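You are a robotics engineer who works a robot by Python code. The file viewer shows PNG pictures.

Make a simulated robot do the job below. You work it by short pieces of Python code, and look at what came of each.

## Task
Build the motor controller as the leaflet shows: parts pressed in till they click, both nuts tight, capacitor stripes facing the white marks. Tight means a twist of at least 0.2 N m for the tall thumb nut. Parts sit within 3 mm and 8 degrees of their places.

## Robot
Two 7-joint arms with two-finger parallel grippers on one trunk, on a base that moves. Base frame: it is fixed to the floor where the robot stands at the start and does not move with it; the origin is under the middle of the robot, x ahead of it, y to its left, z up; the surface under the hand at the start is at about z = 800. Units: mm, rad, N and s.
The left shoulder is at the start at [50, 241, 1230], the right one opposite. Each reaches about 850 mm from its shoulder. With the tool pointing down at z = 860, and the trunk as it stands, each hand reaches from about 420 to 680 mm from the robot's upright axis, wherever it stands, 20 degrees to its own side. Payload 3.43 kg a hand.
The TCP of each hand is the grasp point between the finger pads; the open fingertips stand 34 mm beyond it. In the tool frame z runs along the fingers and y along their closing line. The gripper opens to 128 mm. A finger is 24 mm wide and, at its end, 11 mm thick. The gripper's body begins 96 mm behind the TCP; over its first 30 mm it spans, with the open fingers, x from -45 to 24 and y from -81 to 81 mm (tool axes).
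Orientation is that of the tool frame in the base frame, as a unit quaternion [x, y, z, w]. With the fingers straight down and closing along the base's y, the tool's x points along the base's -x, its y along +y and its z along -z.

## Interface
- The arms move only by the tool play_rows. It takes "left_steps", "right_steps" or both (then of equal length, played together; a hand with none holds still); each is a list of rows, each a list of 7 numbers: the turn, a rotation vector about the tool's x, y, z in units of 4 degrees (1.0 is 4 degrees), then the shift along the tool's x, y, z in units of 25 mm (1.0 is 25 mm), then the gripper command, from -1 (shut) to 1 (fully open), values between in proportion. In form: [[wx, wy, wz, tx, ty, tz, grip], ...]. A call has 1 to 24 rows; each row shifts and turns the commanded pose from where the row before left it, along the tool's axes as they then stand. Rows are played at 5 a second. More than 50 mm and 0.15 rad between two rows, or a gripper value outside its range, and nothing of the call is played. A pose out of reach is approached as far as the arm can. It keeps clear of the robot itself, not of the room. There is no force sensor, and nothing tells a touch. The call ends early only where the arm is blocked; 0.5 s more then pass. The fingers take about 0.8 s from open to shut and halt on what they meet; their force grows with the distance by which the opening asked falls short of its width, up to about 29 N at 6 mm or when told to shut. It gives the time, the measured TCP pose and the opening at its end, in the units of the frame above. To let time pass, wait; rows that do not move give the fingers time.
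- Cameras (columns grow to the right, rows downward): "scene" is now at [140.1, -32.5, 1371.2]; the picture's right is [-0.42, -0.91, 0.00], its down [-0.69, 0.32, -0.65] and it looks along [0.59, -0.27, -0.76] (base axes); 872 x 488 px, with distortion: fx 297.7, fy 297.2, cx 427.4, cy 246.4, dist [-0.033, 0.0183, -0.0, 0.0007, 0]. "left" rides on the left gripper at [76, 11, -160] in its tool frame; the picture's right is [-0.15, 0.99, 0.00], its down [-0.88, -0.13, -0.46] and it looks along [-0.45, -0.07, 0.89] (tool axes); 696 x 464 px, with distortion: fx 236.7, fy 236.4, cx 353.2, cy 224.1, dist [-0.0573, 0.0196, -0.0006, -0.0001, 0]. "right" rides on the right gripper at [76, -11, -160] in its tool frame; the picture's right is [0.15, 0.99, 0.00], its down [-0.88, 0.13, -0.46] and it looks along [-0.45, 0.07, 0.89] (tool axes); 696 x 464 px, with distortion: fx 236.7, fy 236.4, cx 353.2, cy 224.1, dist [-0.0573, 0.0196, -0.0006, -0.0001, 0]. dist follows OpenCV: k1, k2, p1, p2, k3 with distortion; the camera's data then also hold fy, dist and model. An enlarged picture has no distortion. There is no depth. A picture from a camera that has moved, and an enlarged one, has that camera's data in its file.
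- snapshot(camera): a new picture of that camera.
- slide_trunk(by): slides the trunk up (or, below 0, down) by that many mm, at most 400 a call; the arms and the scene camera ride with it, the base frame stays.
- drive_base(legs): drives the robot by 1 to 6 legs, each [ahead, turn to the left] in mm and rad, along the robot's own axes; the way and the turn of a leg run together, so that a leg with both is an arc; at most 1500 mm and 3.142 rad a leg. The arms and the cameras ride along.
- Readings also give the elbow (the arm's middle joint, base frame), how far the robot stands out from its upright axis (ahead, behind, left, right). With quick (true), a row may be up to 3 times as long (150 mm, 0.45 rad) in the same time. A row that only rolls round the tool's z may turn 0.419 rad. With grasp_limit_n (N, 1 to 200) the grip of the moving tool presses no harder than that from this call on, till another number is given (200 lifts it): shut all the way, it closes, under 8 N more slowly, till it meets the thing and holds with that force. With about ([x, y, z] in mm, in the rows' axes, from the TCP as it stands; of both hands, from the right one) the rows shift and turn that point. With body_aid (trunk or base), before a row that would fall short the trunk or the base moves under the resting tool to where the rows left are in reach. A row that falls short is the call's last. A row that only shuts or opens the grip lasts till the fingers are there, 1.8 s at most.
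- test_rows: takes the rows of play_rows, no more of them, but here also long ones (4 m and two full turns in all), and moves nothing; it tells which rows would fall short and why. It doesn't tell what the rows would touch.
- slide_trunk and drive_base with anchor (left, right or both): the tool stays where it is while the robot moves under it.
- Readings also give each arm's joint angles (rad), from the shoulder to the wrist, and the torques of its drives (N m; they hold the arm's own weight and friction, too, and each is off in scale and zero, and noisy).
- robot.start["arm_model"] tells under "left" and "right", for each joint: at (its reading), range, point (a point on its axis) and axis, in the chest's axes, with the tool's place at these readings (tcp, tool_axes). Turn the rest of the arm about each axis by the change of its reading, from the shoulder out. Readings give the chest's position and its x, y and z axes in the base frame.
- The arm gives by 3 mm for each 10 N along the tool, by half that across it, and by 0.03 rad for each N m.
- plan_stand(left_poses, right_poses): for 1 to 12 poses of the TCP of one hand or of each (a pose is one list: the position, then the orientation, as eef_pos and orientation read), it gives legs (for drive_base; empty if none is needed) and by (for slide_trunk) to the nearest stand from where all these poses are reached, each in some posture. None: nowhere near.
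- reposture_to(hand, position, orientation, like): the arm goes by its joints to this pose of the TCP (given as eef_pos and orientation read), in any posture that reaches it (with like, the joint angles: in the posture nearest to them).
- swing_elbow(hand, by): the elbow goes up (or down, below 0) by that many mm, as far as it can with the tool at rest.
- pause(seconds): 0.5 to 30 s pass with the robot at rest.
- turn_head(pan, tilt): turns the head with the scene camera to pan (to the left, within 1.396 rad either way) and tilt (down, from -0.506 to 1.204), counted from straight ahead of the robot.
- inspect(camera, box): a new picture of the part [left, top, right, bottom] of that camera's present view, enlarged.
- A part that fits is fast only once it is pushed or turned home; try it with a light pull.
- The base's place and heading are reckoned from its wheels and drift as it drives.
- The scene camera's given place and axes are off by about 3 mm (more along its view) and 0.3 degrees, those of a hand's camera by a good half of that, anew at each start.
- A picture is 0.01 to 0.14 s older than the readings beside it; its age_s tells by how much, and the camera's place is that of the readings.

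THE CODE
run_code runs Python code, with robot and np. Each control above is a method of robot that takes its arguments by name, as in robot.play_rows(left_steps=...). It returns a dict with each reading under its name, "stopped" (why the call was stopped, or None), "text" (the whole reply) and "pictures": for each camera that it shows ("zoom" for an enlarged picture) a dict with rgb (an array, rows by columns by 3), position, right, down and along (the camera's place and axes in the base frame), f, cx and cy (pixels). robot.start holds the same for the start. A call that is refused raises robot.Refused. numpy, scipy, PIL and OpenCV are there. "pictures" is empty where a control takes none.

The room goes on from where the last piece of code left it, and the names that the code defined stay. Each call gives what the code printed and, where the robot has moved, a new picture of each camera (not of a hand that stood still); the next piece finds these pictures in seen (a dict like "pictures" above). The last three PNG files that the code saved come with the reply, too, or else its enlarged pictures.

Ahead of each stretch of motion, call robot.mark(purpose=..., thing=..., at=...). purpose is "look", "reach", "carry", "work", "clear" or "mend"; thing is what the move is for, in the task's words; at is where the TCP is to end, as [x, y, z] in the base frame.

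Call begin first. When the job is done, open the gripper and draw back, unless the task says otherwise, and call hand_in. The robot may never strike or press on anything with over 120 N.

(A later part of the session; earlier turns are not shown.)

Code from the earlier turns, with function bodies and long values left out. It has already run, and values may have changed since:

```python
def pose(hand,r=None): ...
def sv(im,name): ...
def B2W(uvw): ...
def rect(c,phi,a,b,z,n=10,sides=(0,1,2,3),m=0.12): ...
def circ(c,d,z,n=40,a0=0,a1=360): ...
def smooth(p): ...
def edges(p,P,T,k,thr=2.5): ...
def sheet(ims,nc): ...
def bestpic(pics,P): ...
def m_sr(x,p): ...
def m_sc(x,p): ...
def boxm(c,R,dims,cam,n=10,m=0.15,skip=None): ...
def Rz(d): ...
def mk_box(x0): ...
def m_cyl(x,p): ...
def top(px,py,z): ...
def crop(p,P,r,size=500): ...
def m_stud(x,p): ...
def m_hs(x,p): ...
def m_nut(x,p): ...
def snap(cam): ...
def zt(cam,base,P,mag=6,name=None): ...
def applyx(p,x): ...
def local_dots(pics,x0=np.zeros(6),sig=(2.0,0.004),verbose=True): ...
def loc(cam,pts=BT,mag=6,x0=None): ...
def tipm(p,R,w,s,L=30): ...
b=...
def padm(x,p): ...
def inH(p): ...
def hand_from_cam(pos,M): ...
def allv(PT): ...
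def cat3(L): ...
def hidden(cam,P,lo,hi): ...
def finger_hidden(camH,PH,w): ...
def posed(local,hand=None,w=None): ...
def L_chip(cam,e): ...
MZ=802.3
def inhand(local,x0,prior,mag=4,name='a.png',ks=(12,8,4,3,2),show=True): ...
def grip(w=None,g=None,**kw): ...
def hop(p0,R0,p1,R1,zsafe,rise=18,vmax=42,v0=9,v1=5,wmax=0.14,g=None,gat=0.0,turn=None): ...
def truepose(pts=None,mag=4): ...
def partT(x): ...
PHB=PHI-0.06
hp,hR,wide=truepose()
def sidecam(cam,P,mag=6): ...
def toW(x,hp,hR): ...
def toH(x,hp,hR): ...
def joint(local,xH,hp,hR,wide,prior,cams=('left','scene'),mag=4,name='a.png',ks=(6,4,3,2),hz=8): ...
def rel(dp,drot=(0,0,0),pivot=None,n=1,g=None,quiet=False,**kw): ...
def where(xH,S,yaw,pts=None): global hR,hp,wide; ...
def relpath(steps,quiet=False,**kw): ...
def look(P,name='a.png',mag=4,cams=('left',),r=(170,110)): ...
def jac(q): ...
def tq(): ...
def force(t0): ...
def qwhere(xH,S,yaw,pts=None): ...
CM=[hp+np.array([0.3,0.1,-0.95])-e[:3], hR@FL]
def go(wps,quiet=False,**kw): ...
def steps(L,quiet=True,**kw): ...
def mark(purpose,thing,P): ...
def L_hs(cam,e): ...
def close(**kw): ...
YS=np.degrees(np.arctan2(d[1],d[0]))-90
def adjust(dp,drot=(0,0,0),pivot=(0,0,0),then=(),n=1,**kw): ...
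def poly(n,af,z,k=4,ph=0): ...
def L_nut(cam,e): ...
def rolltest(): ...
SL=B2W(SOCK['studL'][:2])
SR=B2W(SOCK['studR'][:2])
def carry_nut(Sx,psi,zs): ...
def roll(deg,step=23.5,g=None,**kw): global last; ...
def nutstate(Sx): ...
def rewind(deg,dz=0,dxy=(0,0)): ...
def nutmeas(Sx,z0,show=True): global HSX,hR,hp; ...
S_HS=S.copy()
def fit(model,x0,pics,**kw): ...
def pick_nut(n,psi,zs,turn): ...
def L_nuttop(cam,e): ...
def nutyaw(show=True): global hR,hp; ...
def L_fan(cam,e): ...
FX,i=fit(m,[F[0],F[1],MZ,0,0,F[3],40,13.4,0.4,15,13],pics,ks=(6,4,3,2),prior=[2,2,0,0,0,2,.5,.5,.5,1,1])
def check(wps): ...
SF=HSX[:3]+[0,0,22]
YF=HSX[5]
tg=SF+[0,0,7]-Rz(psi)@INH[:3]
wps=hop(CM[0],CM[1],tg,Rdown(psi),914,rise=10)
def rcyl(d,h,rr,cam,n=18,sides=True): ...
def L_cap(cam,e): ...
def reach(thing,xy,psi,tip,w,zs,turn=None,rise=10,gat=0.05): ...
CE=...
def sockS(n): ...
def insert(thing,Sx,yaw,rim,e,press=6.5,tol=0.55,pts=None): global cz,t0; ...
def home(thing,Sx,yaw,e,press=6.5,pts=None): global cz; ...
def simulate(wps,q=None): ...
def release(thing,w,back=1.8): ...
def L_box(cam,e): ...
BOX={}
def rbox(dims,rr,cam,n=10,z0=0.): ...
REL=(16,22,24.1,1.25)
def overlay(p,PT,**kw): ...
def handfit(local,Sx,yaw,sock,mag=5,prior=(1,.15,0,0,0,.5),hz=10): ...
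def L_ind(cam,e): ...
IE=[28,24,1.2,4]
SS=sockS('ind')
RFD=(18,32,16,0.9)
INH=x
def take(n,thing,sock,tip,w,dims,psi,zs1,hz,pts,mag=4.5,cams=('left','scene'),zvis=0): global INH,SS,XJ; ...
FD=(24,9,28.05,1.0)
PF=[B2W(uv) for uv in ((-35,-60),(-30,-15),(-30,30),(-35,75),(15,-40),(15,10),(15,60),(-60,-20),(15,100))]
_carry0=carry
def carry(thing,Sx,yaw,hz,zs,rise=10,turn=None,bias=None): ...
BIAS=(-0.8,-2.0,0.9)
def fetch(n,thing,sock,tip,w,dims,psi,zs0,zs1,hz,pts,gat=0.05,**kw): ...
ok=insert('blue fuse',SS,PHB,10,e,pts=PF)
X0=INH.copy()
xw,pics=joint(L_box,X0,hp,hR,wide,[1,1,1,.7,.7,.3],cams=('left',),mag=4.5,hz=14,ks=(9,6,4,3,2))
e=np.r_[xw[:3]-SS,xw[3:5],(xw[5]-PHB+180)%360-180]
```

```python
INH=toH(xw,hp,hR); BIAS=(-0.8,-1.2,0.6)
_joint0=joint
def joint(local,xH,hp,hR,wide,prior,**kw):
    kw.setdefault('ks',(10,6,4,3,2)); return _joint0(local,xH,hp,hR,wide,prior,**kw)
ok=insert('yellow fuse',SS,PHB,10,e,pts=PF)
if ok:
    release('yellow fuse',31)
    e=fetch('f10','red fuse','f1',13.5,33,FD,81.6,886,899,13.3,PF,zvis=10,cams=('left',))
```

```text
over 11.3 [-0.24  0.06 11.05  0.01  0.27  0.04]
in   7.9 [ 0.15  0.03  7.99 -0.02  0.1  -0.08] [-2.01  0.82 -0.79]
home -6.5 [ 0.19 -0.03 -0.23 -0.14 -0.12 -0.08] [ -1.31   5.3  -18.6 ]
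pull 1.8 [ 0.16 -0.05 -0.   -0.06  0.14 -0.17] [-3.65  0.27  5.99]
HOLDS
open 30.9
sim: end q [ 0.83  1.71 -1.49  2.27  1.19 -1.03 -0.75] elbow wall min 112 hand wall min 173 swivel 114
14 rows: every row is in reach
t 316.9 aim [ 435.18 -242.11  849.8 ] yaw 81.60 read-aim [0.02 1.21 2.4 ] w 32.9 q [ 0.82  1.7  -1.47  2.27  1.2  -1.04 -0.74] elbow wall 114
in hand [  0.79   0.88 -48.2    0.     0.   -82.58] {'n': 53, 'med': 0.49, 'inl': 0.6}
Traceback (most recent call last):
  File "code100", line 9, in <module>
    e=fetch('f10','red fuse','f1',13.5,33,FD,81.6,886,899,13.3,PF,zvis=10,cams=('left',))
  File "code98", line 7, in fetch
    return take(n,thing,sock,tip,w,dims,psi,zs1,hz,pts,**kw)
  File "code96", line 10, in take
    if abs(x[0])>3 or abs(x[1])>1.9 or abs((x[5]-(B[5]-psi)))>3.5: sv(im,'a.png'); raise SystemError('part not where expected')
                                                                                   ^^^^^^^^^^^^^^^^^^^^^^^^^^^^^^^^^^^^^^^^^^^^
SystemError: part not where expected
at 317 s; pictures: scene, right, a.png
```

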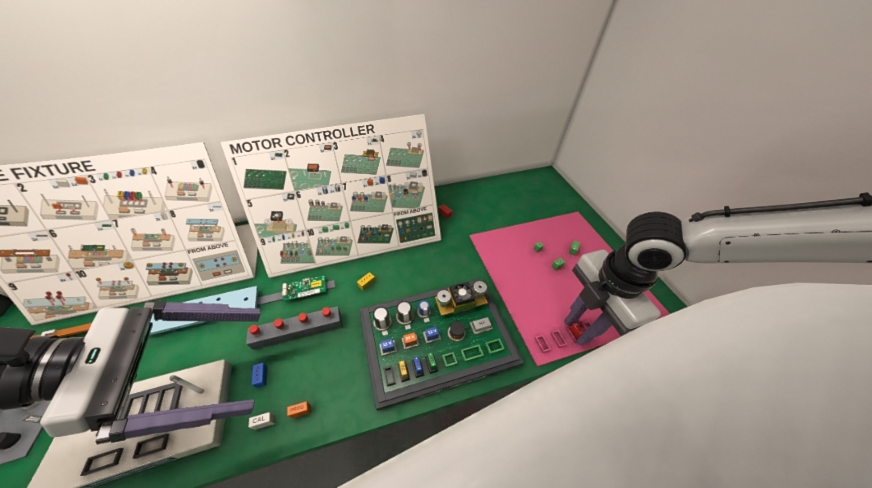

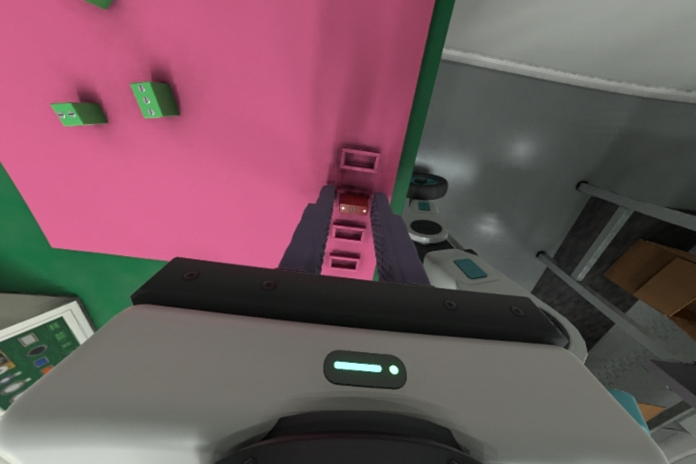

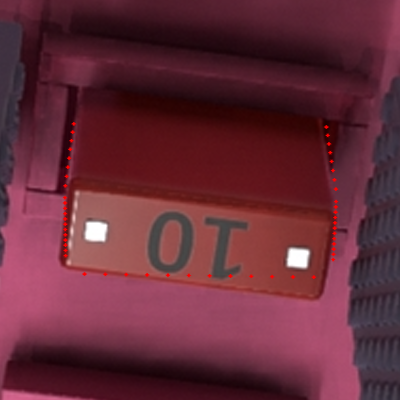

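```python
L_box0=L_box
def L_fuse(cam,e):
    return cat3([L_box0(cam,e)]+[allv(rect([s*e[4],0],0,e[5],e[5],e[2]+0.05,3,m=0.25)) for s in (1,-1)])
def L_ftop(cam,e):
    P,T,v=L_fuse(cam,e); return P,T,v&(P[:,2]>=20)
z=MZ-(pose('right')[0][2]-1.4)+0.3
FD2=list(FD)+[9.0,2.0]
x,p=inhand(L_ftop,[1.3,0.6,z,0,0,-90]+FD2,[1,1,0,0,0,.5,0,0,0,0,.5,.3],mag=4.5,ks=(6,4,3,2),name='b.png'); print(x[6:]); FD2=list(x[6:])
close()
x[1]=-0.1; x[5]=-90
INH,p=inhand(L_ftop,x,[1,.3,0,0,0,.1,0,0,0,0,0,0],mag=4.5,ks=(6,4,3,2),show=False)
SS=sockS('f1'); carry('red fuse',SS,PHB,13.3,899,rise=8)
e=where(INH,SS,PHB,PF)
xw,pics=joint(L_fuse,INH,hp,hR,wide,[1,1,1,.5,.5,.3],cams=('left',),mag=4.5,hz=14,ks=(6,4,3,2))
e=np.r_[xw[:3]-SS,xw[3:5],(xw[5]-PHB+180)%360-180]; print(e)
```

```text
in hand [  1.89   0.8  -48.2    0.     0.   -89.77] {'n': 54, 'med': 0.16, 'inl': 0.96}
[24.    9.   28.05  1.    9.08  1.83]
grip 23.0
in hand [  1.89   0.02 -48.2    0.     0.   -89.95] {'n': 36, 'med': 0.18, 'inl': 1.0}
sim: end q [ 1.04  0.39 -1.44  2.05  1.09 -1.71  0.17] elbow wall min 112 hand wall min 173 swivel 68
15 rows: every row is in reach
t 320.9 aim [507.43 122.83 881.6 ] yaw 81.59 read-aim [0.47 2.07 0.8 ] w 23.0 q [ 1.02  0.39 -1.42  2.05  1.09 -1.73  0.15] elbow wall 359
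dots 39 true-read [ 1.83 -2.12 -1.62] [ 0.01 -0.09 -0.11] | true-given cam [ 0.03 -2.58  0.09] [-0.01 -0.23 -0.22]
part-socket [ 1.46 -1.1  13.08  0.18  0.06 -0.13]
joint [510.15 124.25 834.16   0.43  -0.33  -8.53] {'n': 112, 'med': 0.22, 'inl': 0.88} inH [  1.38  -0.26 -46.62  -0.34  -0.31 -89.99]
[ 1.66 -1.65 14.66  0.43 -0.33 -0.17]
at 321 s; pictures: scene, right, b.png, a.png
```

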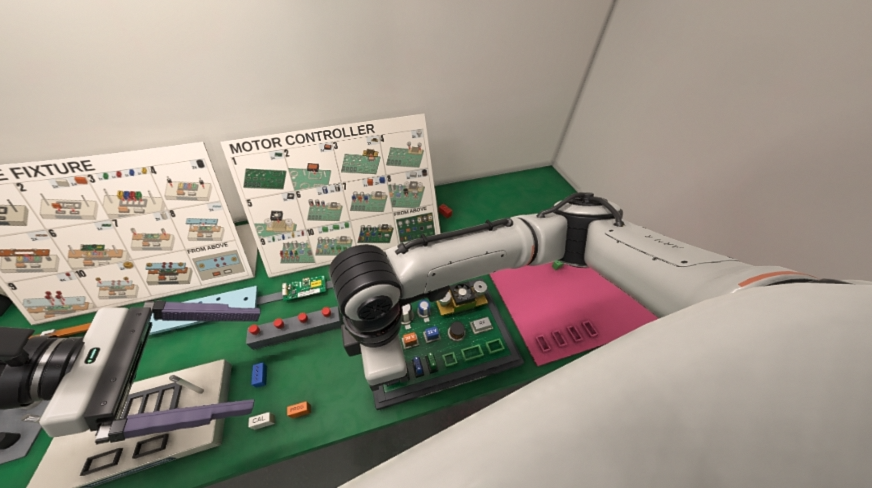

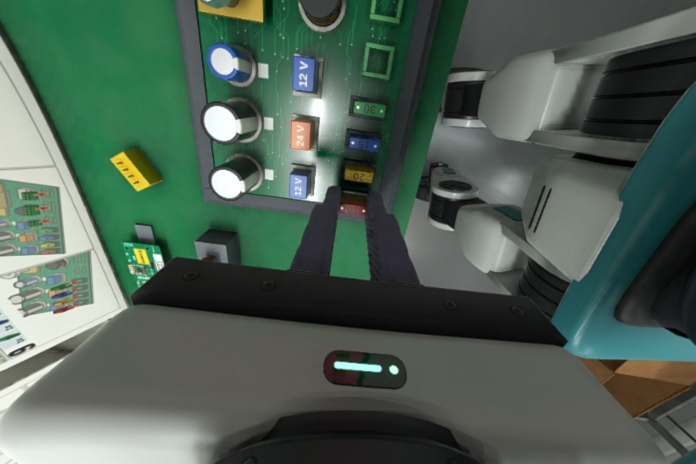

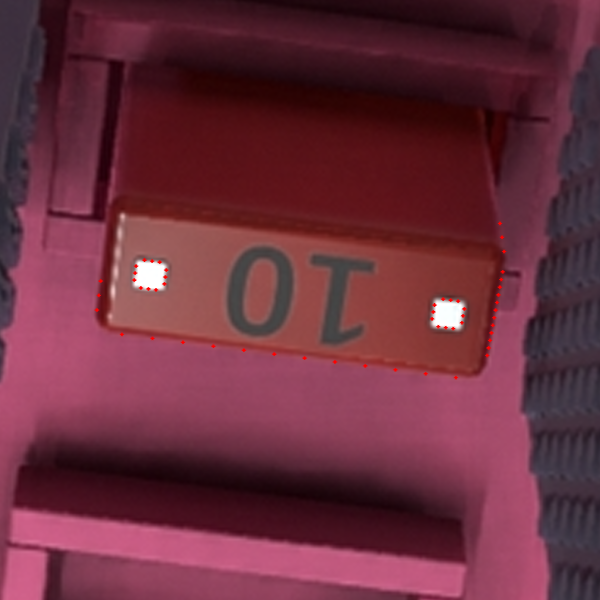

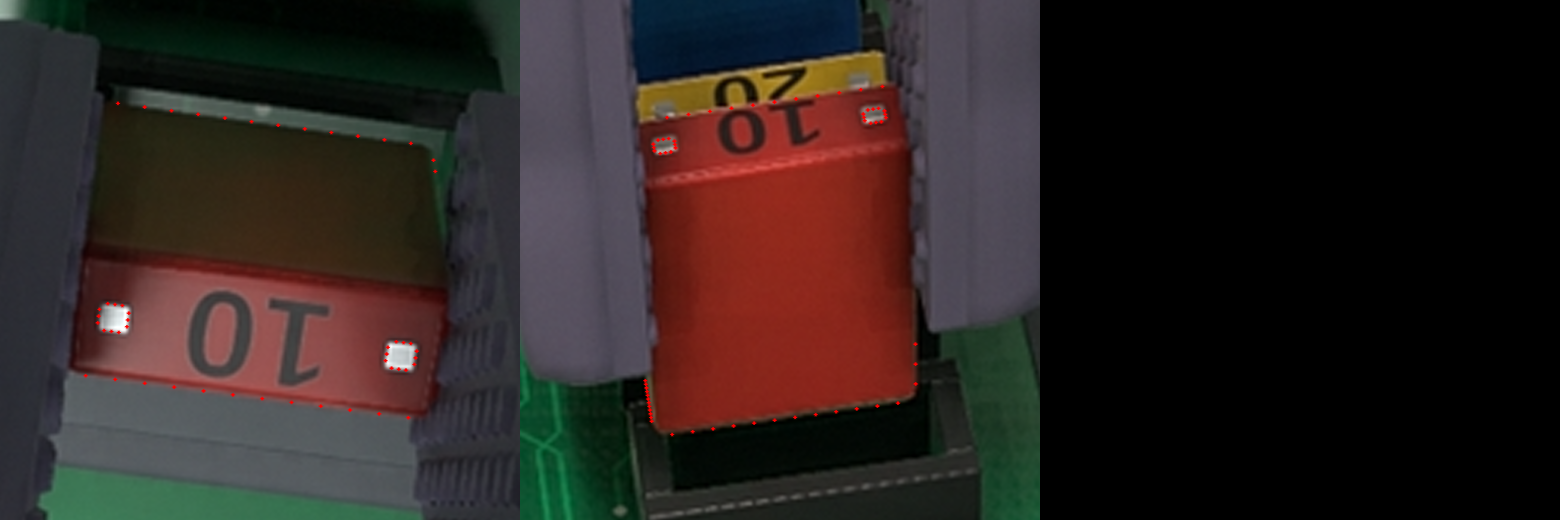

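```python
INH=toH(xw,hp,hR); INH[1]=-0.1; e=qwhere(INH,SS,PHB,PF)
CM[0]=CM[0]+np.array([1.7,0,-0.6]); BIAS=(-0.3,-0.3,0.3)
def fetch(n,thing,sock,tip,w,dims,psi,zs0,zs1,hz,pts,gat=0.05,**kw):
    reach(thing,BOX[n][:2]+np.array([0.3,-0.5]),psi,tip,w,zs0,gat=gat)
    return take(n,thing,sock,tip,w,dims,psi,zs1,hz,pts,**kw)
ok=insert('red fuse',SS,PHB,10,e,pts=PF)
if ok:
    release('red fuse',31)
    BOX['t2'][5]=-84.95+180      # the block is the same both ways round
    psi=BOX['t2'][5]+90-180+180
    print(psi)
```

```text
over 11.3 [ 0.22 -0.16 11.15 -0.08 -0.12 -0.21]
in   7.8 [ 0.01 -0.06  7.94 -0.03 -0.16 -0.16] [-0.17  0.27 -0.72]
home -6.5 [ 0.01 -0.07 -0.48 -0.02 -0.23 -0.14] [  1.94   3.77 -18.99]
pull 1.5 [-0.01 -0.08 -0.38 -0.02 -0.13 -0.16] [-1.16 -0.86  4.34]
HOLDS
open 31.0
185.05
at 325 s; pictures: scene, right, 2498_zoom.png, 2499_zoom.png, 2500_zoom.png
```

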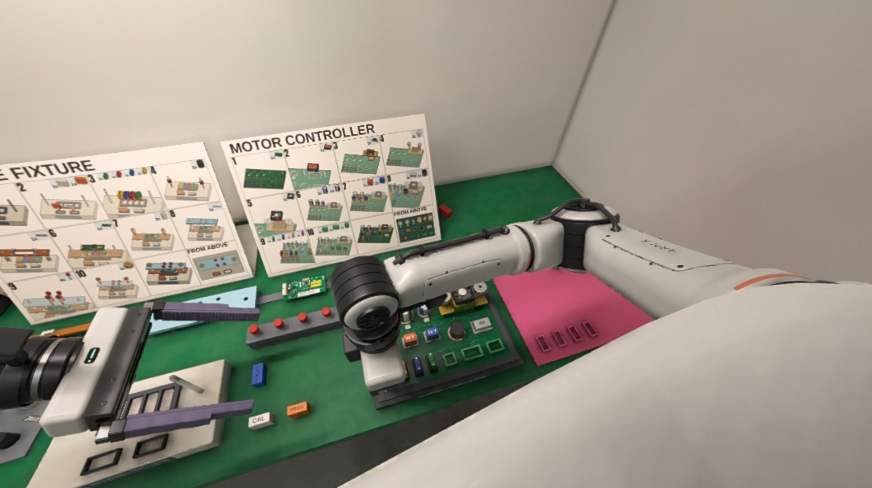

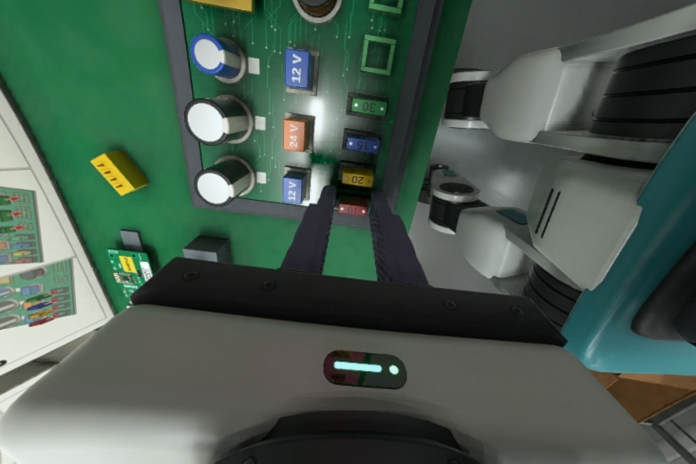

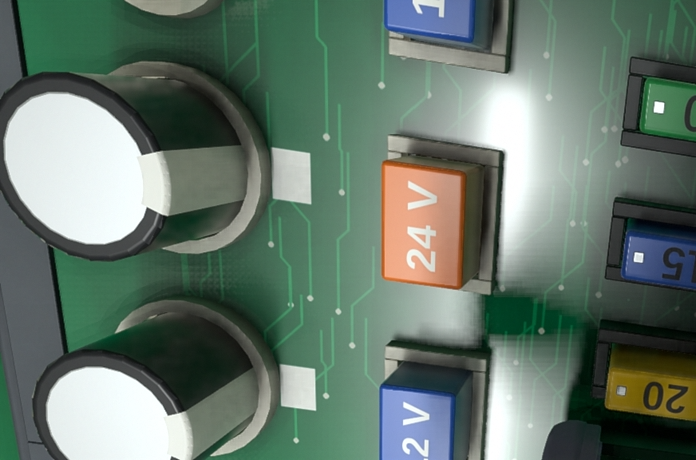

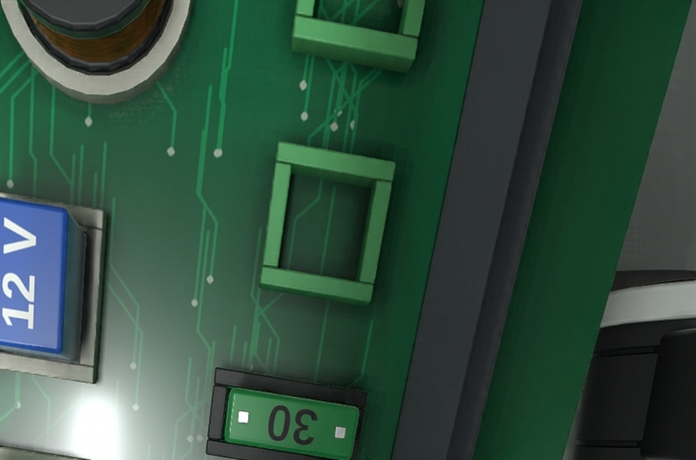

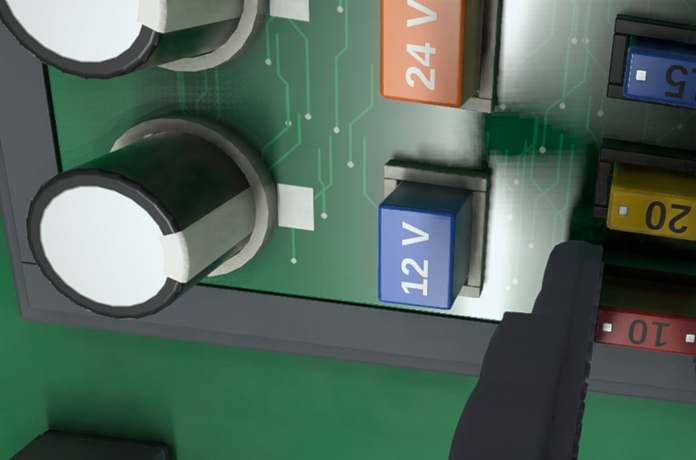

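```python
BOX['t2'][5]=-84.95
PT_=[B2W(uv) for uv in ((-35,-70),(-35,-20),(15,-40),(-30,30),(-60,-25),(-35,-105),(15,10),(-35,75))]
def tmodel(k):
    def L(cam,e):
        return cat3([L_box0(cam,e)]+[allv(circ([0,(j-(k-1)/2)*7.6],4.6,e[2]+0.1,10)) for j in range(k)])
    return L
L_box=tmodel(3)
e=fetch('t3','three-screw terminal block','t3',10.3,24,(15,22.8,21,1.0),BOX['t3'][5]+90,908,885,10.3,PT_,cams=('left',))
```

```text
sim: end q [ 0.91  1.38 -1.27  1.62  1.43 -1.23 -1.39] elbow wall min 127 hand wall min 111 swivel 100
18 rows: every row is in reach
t 328.9 aim [ 584.96 -325.33  846.6 ] yaw 93.75 read-aim [-2.46 -0.17  1.9 ] w 23.8 q [ 0.93  1.38 -1.29  1.62  1.43 -1.24 -1.39] elbow wall 133
in hand [  1.02   0.19 -44.5    0.     0.   -89.68] {'n': 102, 'med': 0.27, 'inl': 0.73}
grip 14.0
in hand [  1.27   0.03 -44.5    0.     0.   -90.  ] {'n': 53, 'med': 0.29, 'inl': 0.75}
sim: end q [ 0.9   1.15 -1.35  2.38  1.1  -1.49 -0.2 ] elbow wall min 127 hand wall min 111 swivel 85
12 rows: every row is in reach
t 332.4 aim [476.52 -75.5  874.6 ] yaw 81.64 read-aim [-2.52  1.6   1.5 ] w 14.0 q [ 0.96  1.15 -1.41  2.38  1.11 -1.48 -0.19] elbow wall 166
before [-0.57  0.19 10.11 -0.06  0.15 -0.05] dots 18
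joint [476.68 -74.12 830.26  -0.49  -0.08  -8.3 ] {'n': 120, 'med': 0.21, 'inl': 0.76} inH [  0.94  -0.3  -43.86  -0.3    0.39 -89.89]
joint - socket [-0.29 -0.19 10.76 -0.49 -0.08  0.06]
at 332 s; pictures: scene, right, a.png
```

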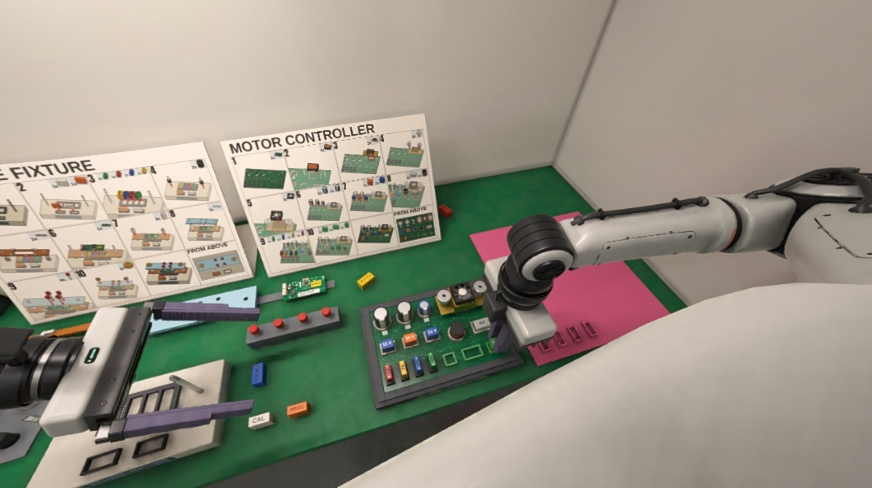

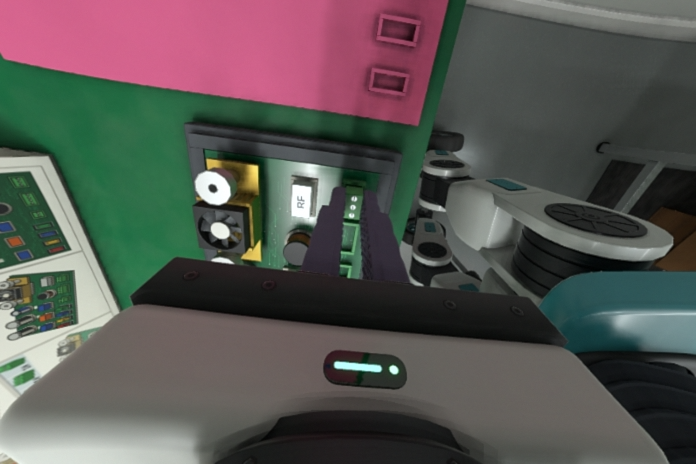

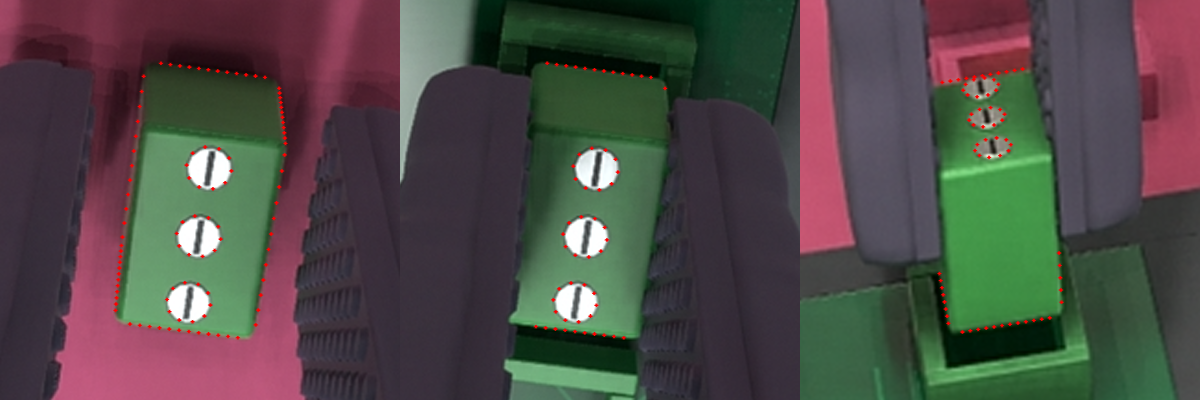

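```python
INH[1]=-0.15; e=qwhere(INH,SS,PHB,PT_); print(e)
ok=insert('three-screw terminal block',SS,PHB,7,e,pts=PT_)
if ok:
    release('three-screw terminal block',22)
    L_box=tmodel(4)
    e=fetch('t4','four-screw terminal block','t4',10.3,24,(15,30.4,21,1.0),BOX['t4'][5]+90,880,890,10.3,PT_,cams=('left',))
```

```text
[-0.44 -0.16 10.76 -0.49 -0.08  0.06]
over 8.3 [ 0.68 -0.52  8.75 -0.47 -0.14  0.07]
over 8.3 [-0.19 -0.18  8.73 -0.07 -0.41 -0.48]
in   4.3 [0.1  0.32 4.3  0.15 0.03 0.04] [ 0.12  0.23 -1.09]
home -6.5 [-0.03 -0.08  0.28 -0.28 -0.1   0.03] [  1.18   2.56 -15.92]
pull 2.3 [-0.03 -0.08  0.3  -0.2  -0.02  0.  ] [-1.74 -1.1   7.67]
HOLDS
open 21.8
sim: end q [ 1.01  1.32 -1.33  1.31  1.52 -1.24 -2.18] elbow wall min 125 hand wall min 64 swivel 100
14 rows: every row is in reach
t 339.8 aim [ 608.43 -396.83  846.6 ] yaw 123.66 read-aim [-2.53 -0.17  0.8 ] w 23.8 q [ 1.    1.32 -1.33  1.3   1.52 -1.24 -2.17] elbow wall 139
in hand [  1.12  -0.78 -43.4    0.     0.   -89.18] {'n': 112, 'med': 0.3, 'inl': 0.75}
grip 14.1
in hand [  0.6    0.02 -43.4    0.     0.   -90.  ] {'n': 75, 'med': 0.49, 'inl': 0.72}
sim: end q [ 0.96  0.97 -1.41  2.35  1.08 -1.56 -0.07] elbow wall min 128 hand wall min 64 swivel 80
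15 rows: every row is in reach
t 343.9 aim [483.35 -29.31 873.5 ] yaw 81.64 read-aim [-1.65  1.91  0.4 ] w 14.1 q [ 0.98  0.96 -1.44  2.34  1.09 -1.55 -0.06] elbow wall 204
before [-0.13  0.21 10.5   0.13 -0.02 -0.25] dots 24
joint [483.65 -28.38 830.01  -0.52   0.27  -8.98] {'n': 157, 'med': 0.27, 'inl': 0.8} inH [  0.44  -0.07 -43.39   0.18   0.68 -90.37]
joint - socket [-0.06  0.03 10.51 -0.52  0.27 -0.62]
at 344 s; pictures: scene, right, a.png
```

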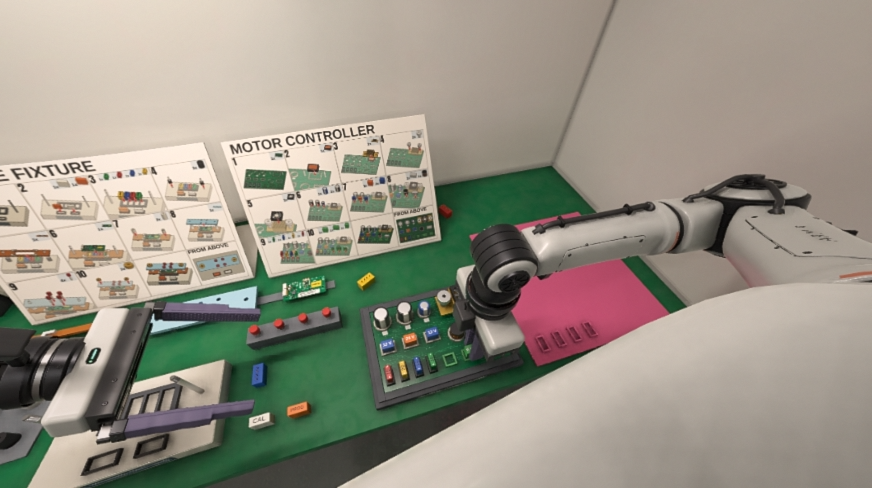

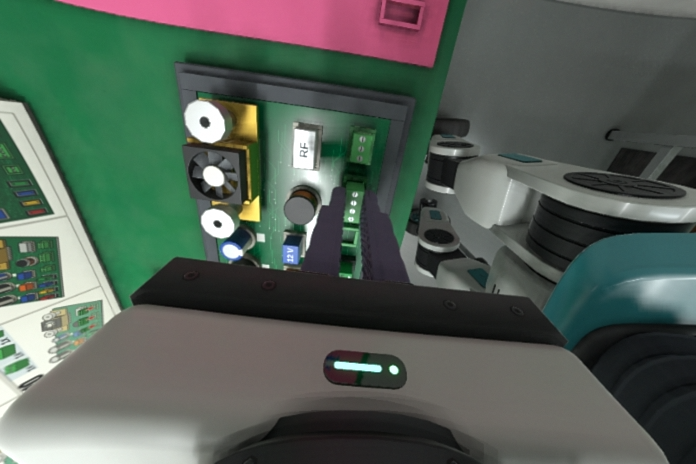

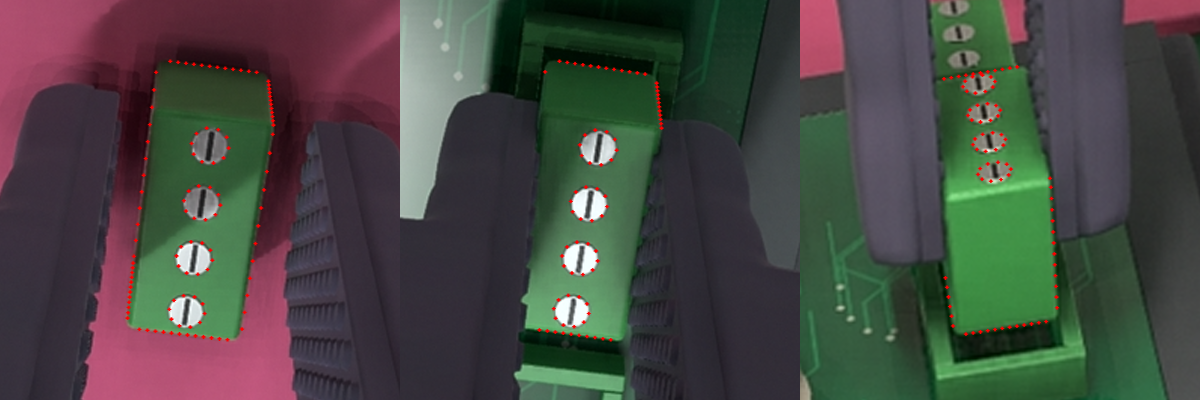

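```python
INH[3:6]=[0,0.3,-90.15]; e=qwhere(INH,SS,PHB,PT_); print(e)
ok=insert('four-screw terminal block',SS,PHB,7,e,pts=PT_)
if ok:
    release('four-screw terminal block',22)
    L_box=tmodel(2)
    e=fetch('t2','two-screw terminal block','t2',10.3,24,(15,15.2,21,1.0),BOX['t2'][5]+90,908,918,10.3,PF,cams=('left',))
```

```text
[-0.06  0.03 10.5  -0.17  0.02 -0.4 ]
over 8.3 [ 0.58 -0.26  7.97 -0.19  0.02  0.16]
in   5.0 [ 0.19  0.1   4.01 -0.15 -0.01  0.13] [ 0.17  0.54 -0.85]
home -6.5 [-0.02  0.02  0.16 -0.01 -0.17  0.12] [  2.39   3.64 -20.92]
pull 2.2 [-0.03  0.02  0.17 -0.01 -0.11  0.11] [-0.38  0.07  3.23]
HOLDS
open 21.7
sim: end q [ 1.    1.18 -1.26  1.39  1.4  -1.31  0.11] elbow wall min 144 hand wall min 152 swivel 92
16 rows: every row is in reach
t 351.4 aim [ 647.64 -316.27  846.6 ] yaw 5.05 read-aim [-2.94 -0.53  0.2 ] w 24.2 q [ 0.98  1.18 -1.24  1.39  1.39 -1.33  0.11] elbow wall 160
in hand [  0.3    1.09 -42.8    0.     0.   -90.27] {'n': 92, 'med': 0.21, 'inl': 0.71}
grip 14.0
in hand [  0.78  -0.11 -42.8    0.     0.   -90.  ] {'n': 43, 'med': 0.31, 'inl': 0.7}
sim: end q [ 1.01  0.8  -1.45  2.29  1.09 -1.61  0.04] elbow wall min 147 hand wall min 153 swivel 77
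17 rows: every row is in reach
t 356.1 aim [489.56  14.08 872.9 ] yaw 81.64 read-aim [-0.96  0.82  0.7 ] w 14.0 q [ 1.03  0.79 -1.47  2.29  1.1  -1.6   0.04] elbow wall 247
before [ 0.07 -0.16  9.47  0.07  0.18 -0.06] dots 34
joint [490.25  15.1  828.73   0.53   0.1   -8.34] {'n': 89, 'med': 0.17, 'inl': 0.72} inH [  0.92  -0.19 -43.05  -0.01  -0.47 -89.92]
joint - socket [ 0.16 -0.03  9.23  0.53  0.1   0.02]
at 356 s; pictures: scene, right, a.png
```

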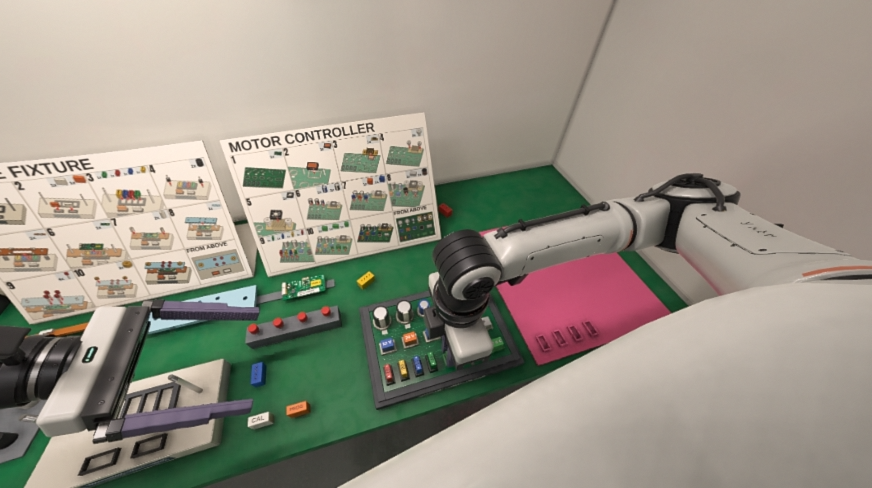

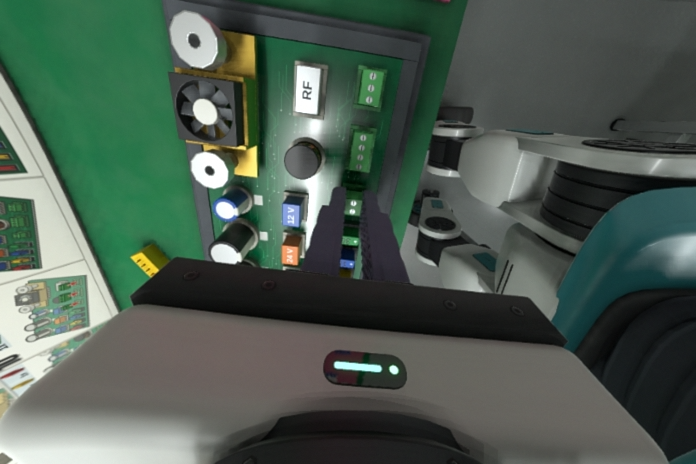

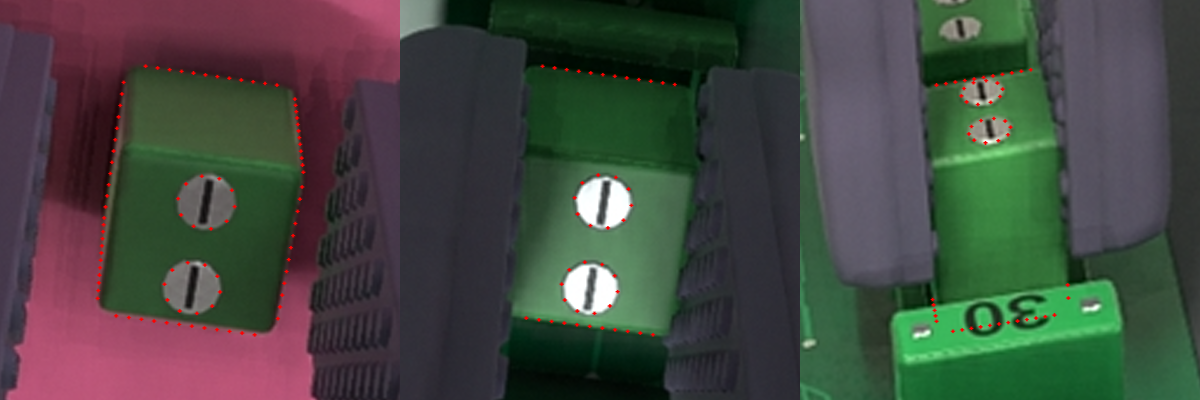

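```python
INH[3:5]=0; e=qwhere(INH,SS,PHB,PF); print(e)
ok=insert('two-screw terminal block',SS,PHB,7,e,pts=PF)
if ok:
    release('two-screw terminal block',22)
    tg=np.array([545,-215,955.])
    p0=CM[0].copy()
    wps=[dict(p=p0+[0,0,10],n=1),dict(p=p0+[0,0,30],n=1),dict(p=p0+[0,-5,55],n=1),dict(p=p0+[5,-25,76],n=1),dict(p=tg+[-8,30,-2],g=1.0,v=38),dict(p=tg,n=2)]
    simulate(wps)
    if check(wps):
        mark('clear','motor controller',tg); go(wps)
b=snap('scene'); zt('scene',b,[548,12,830],4.2,'a.png')
b=snap('left'); zt('left',b,[548,20,830],4.2,'b.png');
```

```text
[ 0.16 -0.03  9.22  0.07  0.18  0.02]
over 8.3 [ 0.19 -0.09  8.27  0.06  0.16 -0.02]
in   4.7 [ 0.25  0.05  4.89  0.06  0.17 -0.02] [ 0.22  0.34 -1.21]
home -6.5 [ 0.2  -0.    0.13 -0.19 -0.07  0.02] [  2.71   2.54 -17.39]
pull 2.1 [ 0.18 -0.02  0.18 -0.16  0.08  0.02] [-0.95 -1.29  7.  ]
HOLDS
open 21.9
Traceback (most recent call last):
  File "code106", line 9, in <module>
    simulate(wps)
    ~~~~~~~~^^^^^
  File "code79", line 6, in simulate
    q,e,E=ik('right',wp['p']-OFF,wp['R'],C,q,w=1); mn=min(mn,wall_d(E))
                                 ~~^^^^^
KeyError: 'R'
at 360 s; pictures: scene, right, 2726_zoom.png, 2727_zoom.png, 2728_zoom.png
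```

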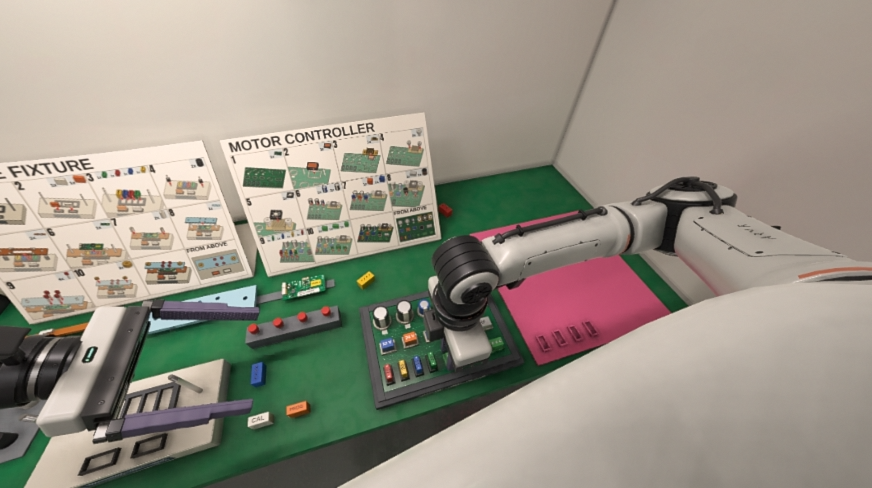

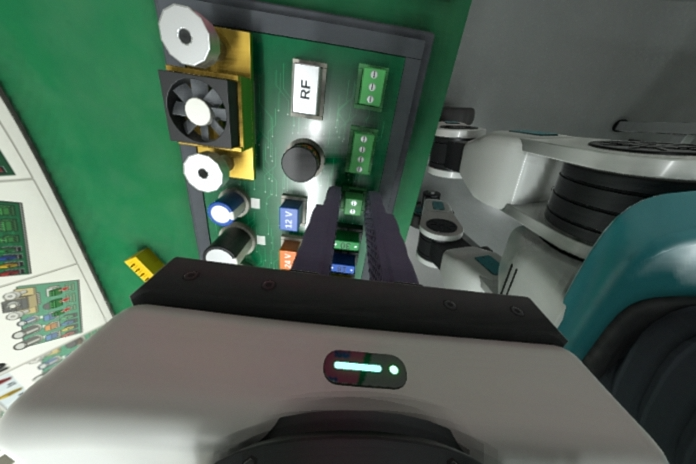

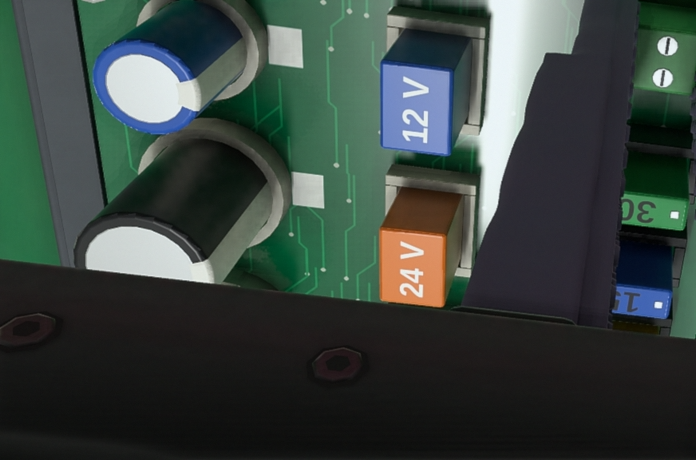

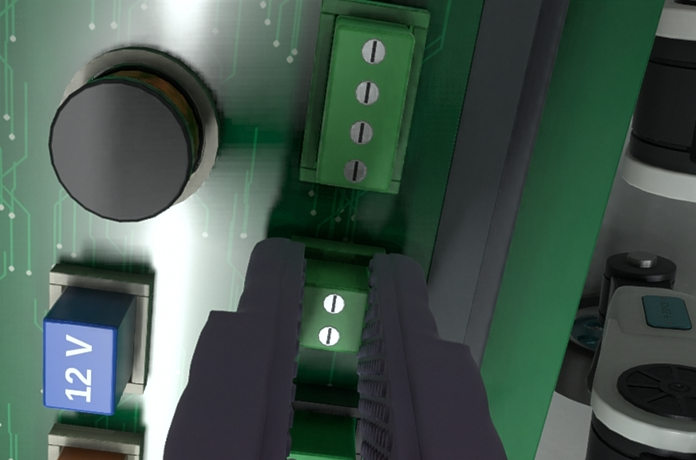

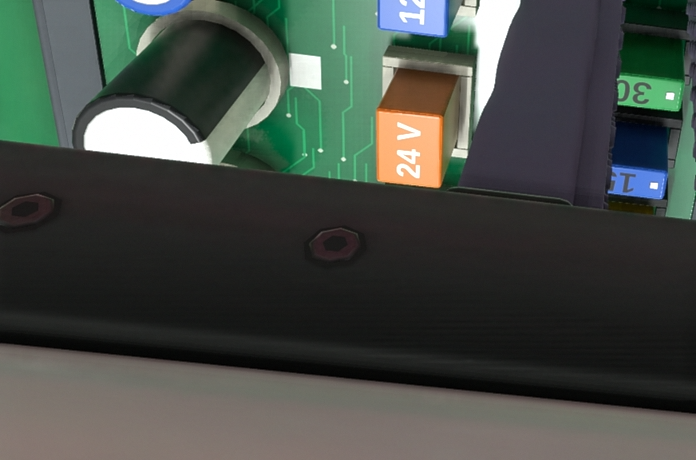

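```python
for wp in wps: wp['R']=CM[1].copy()
simulate(wps)
if check(wps):
    mark('clear','motor controller',tg); go(wps)
b=snap('scene'); zt('scene',b,[548,12,830],4.0,'a.png')
b=snap('left'); zt('left',b,[548,20,830],4.0,'b.png')
bs,ps_,xs=loc('scene'); bl,pl,xl=loc('left')
items=[('fan',L_fan,list(FX[6:]),SF+[0,0,.45],YF),('cap L',L_cap,CE['capA'],sockS('capA'),PHB),('cap M',L_cap,CE['capA'],sockS('capB'),PHB),('cap S',L_cap,[22.1,30.15,1.55,15.95,20.5,-.25],sockS('capS'),PHB)]
items+=[(n,L_box0,list(REL),sockS(n),PHB) for n in ('rel1','rel2','rel3')]+[('coil',L_ind,IE,sockS('ind'),PHB),('rf',L_box0,list(RFD),sockS('rf'),PHB)]
items+=[(n,L_fuse,FD2,sockS(n),PHB) for n in ('f1','f2','f3','f4')]+[('t%d'%k,tmodel(k),[15,7.6*k,21,1.],sockS('t%d'%k),PHB) for k in (2,4,3)]+[('heat sink',L_hs,[],S_HS+[0,0,12],YS)]
for n,L,ex,Sx_,yw in items:
    pics=[applyx(zt(c,applyx(b_,x_),Sx_+[0,0,15],6),x_) for c,b_,x_ in (('scene',bs,xs),('left',bl,xl))]
    x,i=fit(posed(L),[*Sx_,0,0,yw]+ex,pics,ks=(5,3,2),prior=[1,1,1,0,0,2]+[0]*len(ex))
    print('%-9s'%n,x[:3]-Sx_,'yaw %.1f'%(x[5]-yw),i)
```

```text
sim: end q [ 1.17  1.45 -1.27  2.11  1.48 -1.51 -0.77] elbow wall min 125 hand wall min 215 swivel 91
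6 rows: every row is in reach
t 362.8 aim [ 545. -215.  955.] yaw 81.63 read-aim [-1.5  0.5  0.7] w 127.9 q [ 1.11  1.45 -1.22  2.1   1.48 -1.51 -0.77] elbow wall 125
dots 66 med mm 0.008 [ 0.65  1.92 -0.  ] [-0.29 -0.01  0.08]
dots 49 med mm 0.010 [ 0.73 -0.88 -1.3 ] [-0.08 -0.09  0.19]
fan       [-0.05  0.11  0.05] yaw -0.1 {'n': 158, 'med': 0.2, 'inl': 0.87}
cap L     [-0.12  0.01  0.22] yaw -0.3 {'n': 192, 'med': 0.31, 'inl': 0.81}
cap M     [-0.02 -0.1   0.01] yaw -0.6 {'n': 187, 'med': 0.26, 'inl': 0.81}
cap S     [-0.08  0.15  0.42] yaw 0.2 {'n': 184, 'med': 0.29, 'inl': 0.86}
rel1      [-0.14 -0.01  0.44] yaw 0.4 {'n': 139, 'med': 0.42, 'inl': 0.63}
rel2      [0.02 0.35 0.52] yaw 0.6 {'n': 130, 'med': 0.35, 'inl': 0.72}
rel3      [-0.02  0.18  0.22] yaw 0.1 {'n': 132, 'med': 0.42, 'inl': 0.64}
coil      [ 0.08 -0.06  0.06] yaw -0.0 {'n': 56, 'med': 0.18, 'inl': 0.75}
rf        [-0.   -0.03 -0.04] yaw 0.2 {'n': 116, 'med': 0.37, 'inl': 0.73}
f1        [-0.01 -0.14 -0.09] yaw -0.1 {'n': 177, 'med': 0.2, 'inl': 0.79}
f2        [0.02 0.14 0.02] yaw -0.3 {'n': 162, 'med': 0.33, 'inl': 0.78}
f3        [ 0.03  0.16 -0.03] yaw -0.3 {'n': 172, 'med': 0.29, 'inl': 0.79}
f4        [-0.08  0.02 -0.05] yaw -0.3 {'n': 165, 'med': 0.43, 'inl': 0.62}
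t2        [ 0.06 -0.13 -0.03] yaw -0.8 {'n': 158, 'med': 0.37, 'inl': 0.74}
t4        [-0.08 -0.07  0.05] yaw 0.1 {'n': 208, 'med': 0.45, 'inl': 0.69}
t3        [0.03 0.06 0.08] yaw -0.0 {'n': 177, 'med': 0.35, 'inl': 0.8}
heat sink [-0.43 -0.22  0.29] yaw -0.3 {'n': 167, 'med': 0.47, 'inl': 0.68}
at 363 s; pictures: scene, right, a.png, b.png
```

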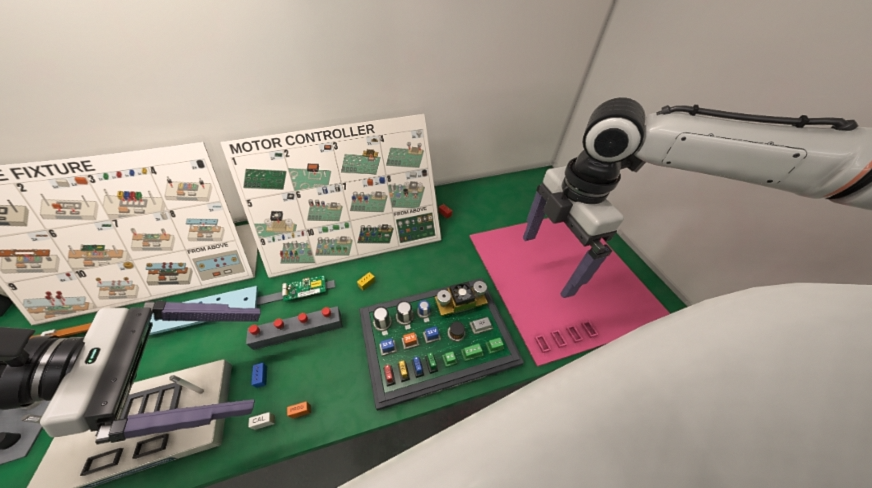

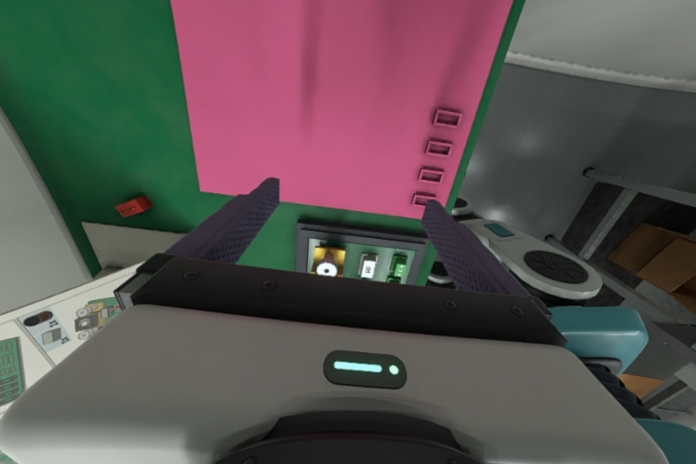

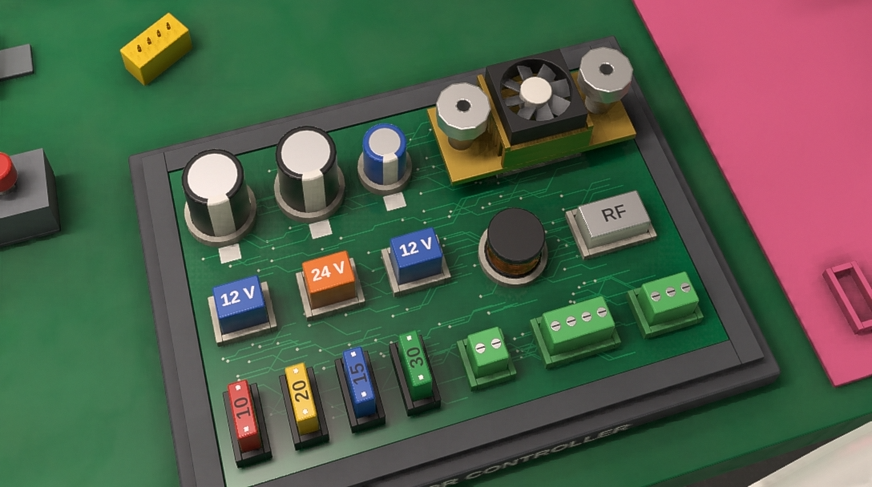

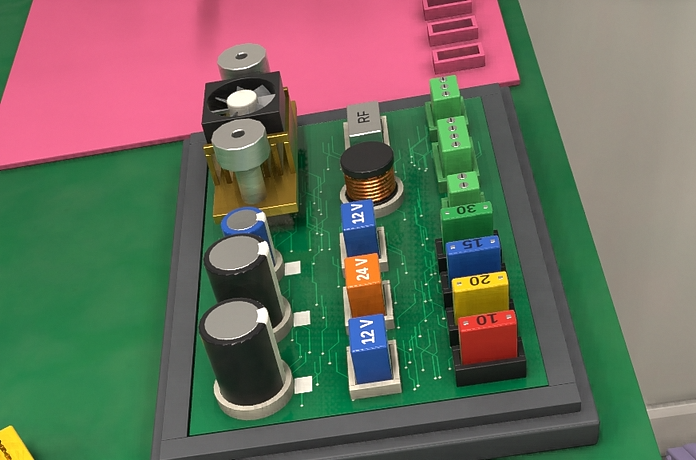

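```python
ims=[]
for nm,Sx_,y0 in (('left nut',SL,13.6),('right nut',SR,19.9)):
    c=Sx_+[0,0,16.75+33.1]; pics=[applyx(zt(k,applyx(b_,x_),c,6),x_) for k,b_,x_ in (('scene',bs,xs),('left',bl,xl))]
    res_=[]
    for ph in (0,10,20):
        m=posed(L_nuttop); res_.append(fit(m,[*c,0,0,ph,25.8],pics,ks=(4,3,2),prior=[.3,.3,.5,0,0,20,.5])+(m,))
    x,i,m=min(res_,key=lambda t:t[1]['med']); print(nm,x[:3]-c,'flats at %.1f, when tightened %.1f'%(x[5]%30,y0),i); ims.append(overlay(pics[0],m(x,pics[0]),size=330))
def L_top(cam,e):
    P,T,v=L_box0(cam,e); return P,T,v&(P[:,2]>8)
for n in ('rel1','rel2','rel3'):
    Sx_=sockS(n); pics=[applyx(zt(k,applyx(b_,x_),Sx_+[0,0,15],6),x_) for k,b_,x_ in (('scene',bs,xs),('left',bl,xl))]
    x,i=fit(posed(L_top),[*Sx_,0,0,PHB]+list(REL),pics,ks=(4,3,2),prior=[1,1,1,0,0,2,0,0,0,0]); print(n,x[:3]-Sx_,i)
sv(sheet(ims,2),'a.png')
```

```text
left nut [-0.05  0.15 -0.27] flats at 13.9, when tightened 13.6 {'n': 120, 'med': 0.32, 'inl': 0.69}
right nut [-0.07  0.16 -0.04] flats at 20.3, when tightened 19.9 {'n': 120, 'med': 0.24, 'inl': 0.91}
rel1 [-0.16 -0.    0.47] {'n': 92, 'med': 0.25, 'inl': 0.68}
rel2 [0.02 0.02 0.31] {'n': 80, 'med': 0.16, 'inl': 0.82}
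rel3 [ 0.02 -0.05  0.08] {'n': 80, 'med': 0.35, 'inl': 0.66}
at 363 s; pictures: a.png
```

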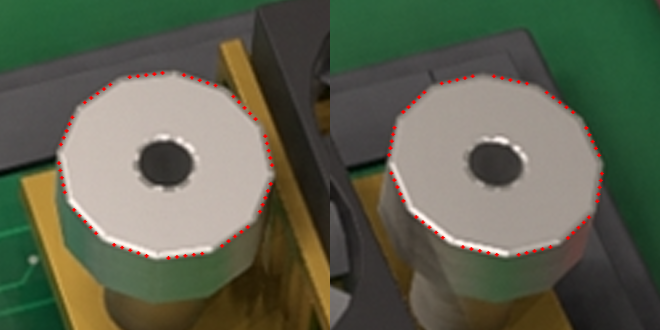

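Request:
hand_in()

```text
Handed in.
```

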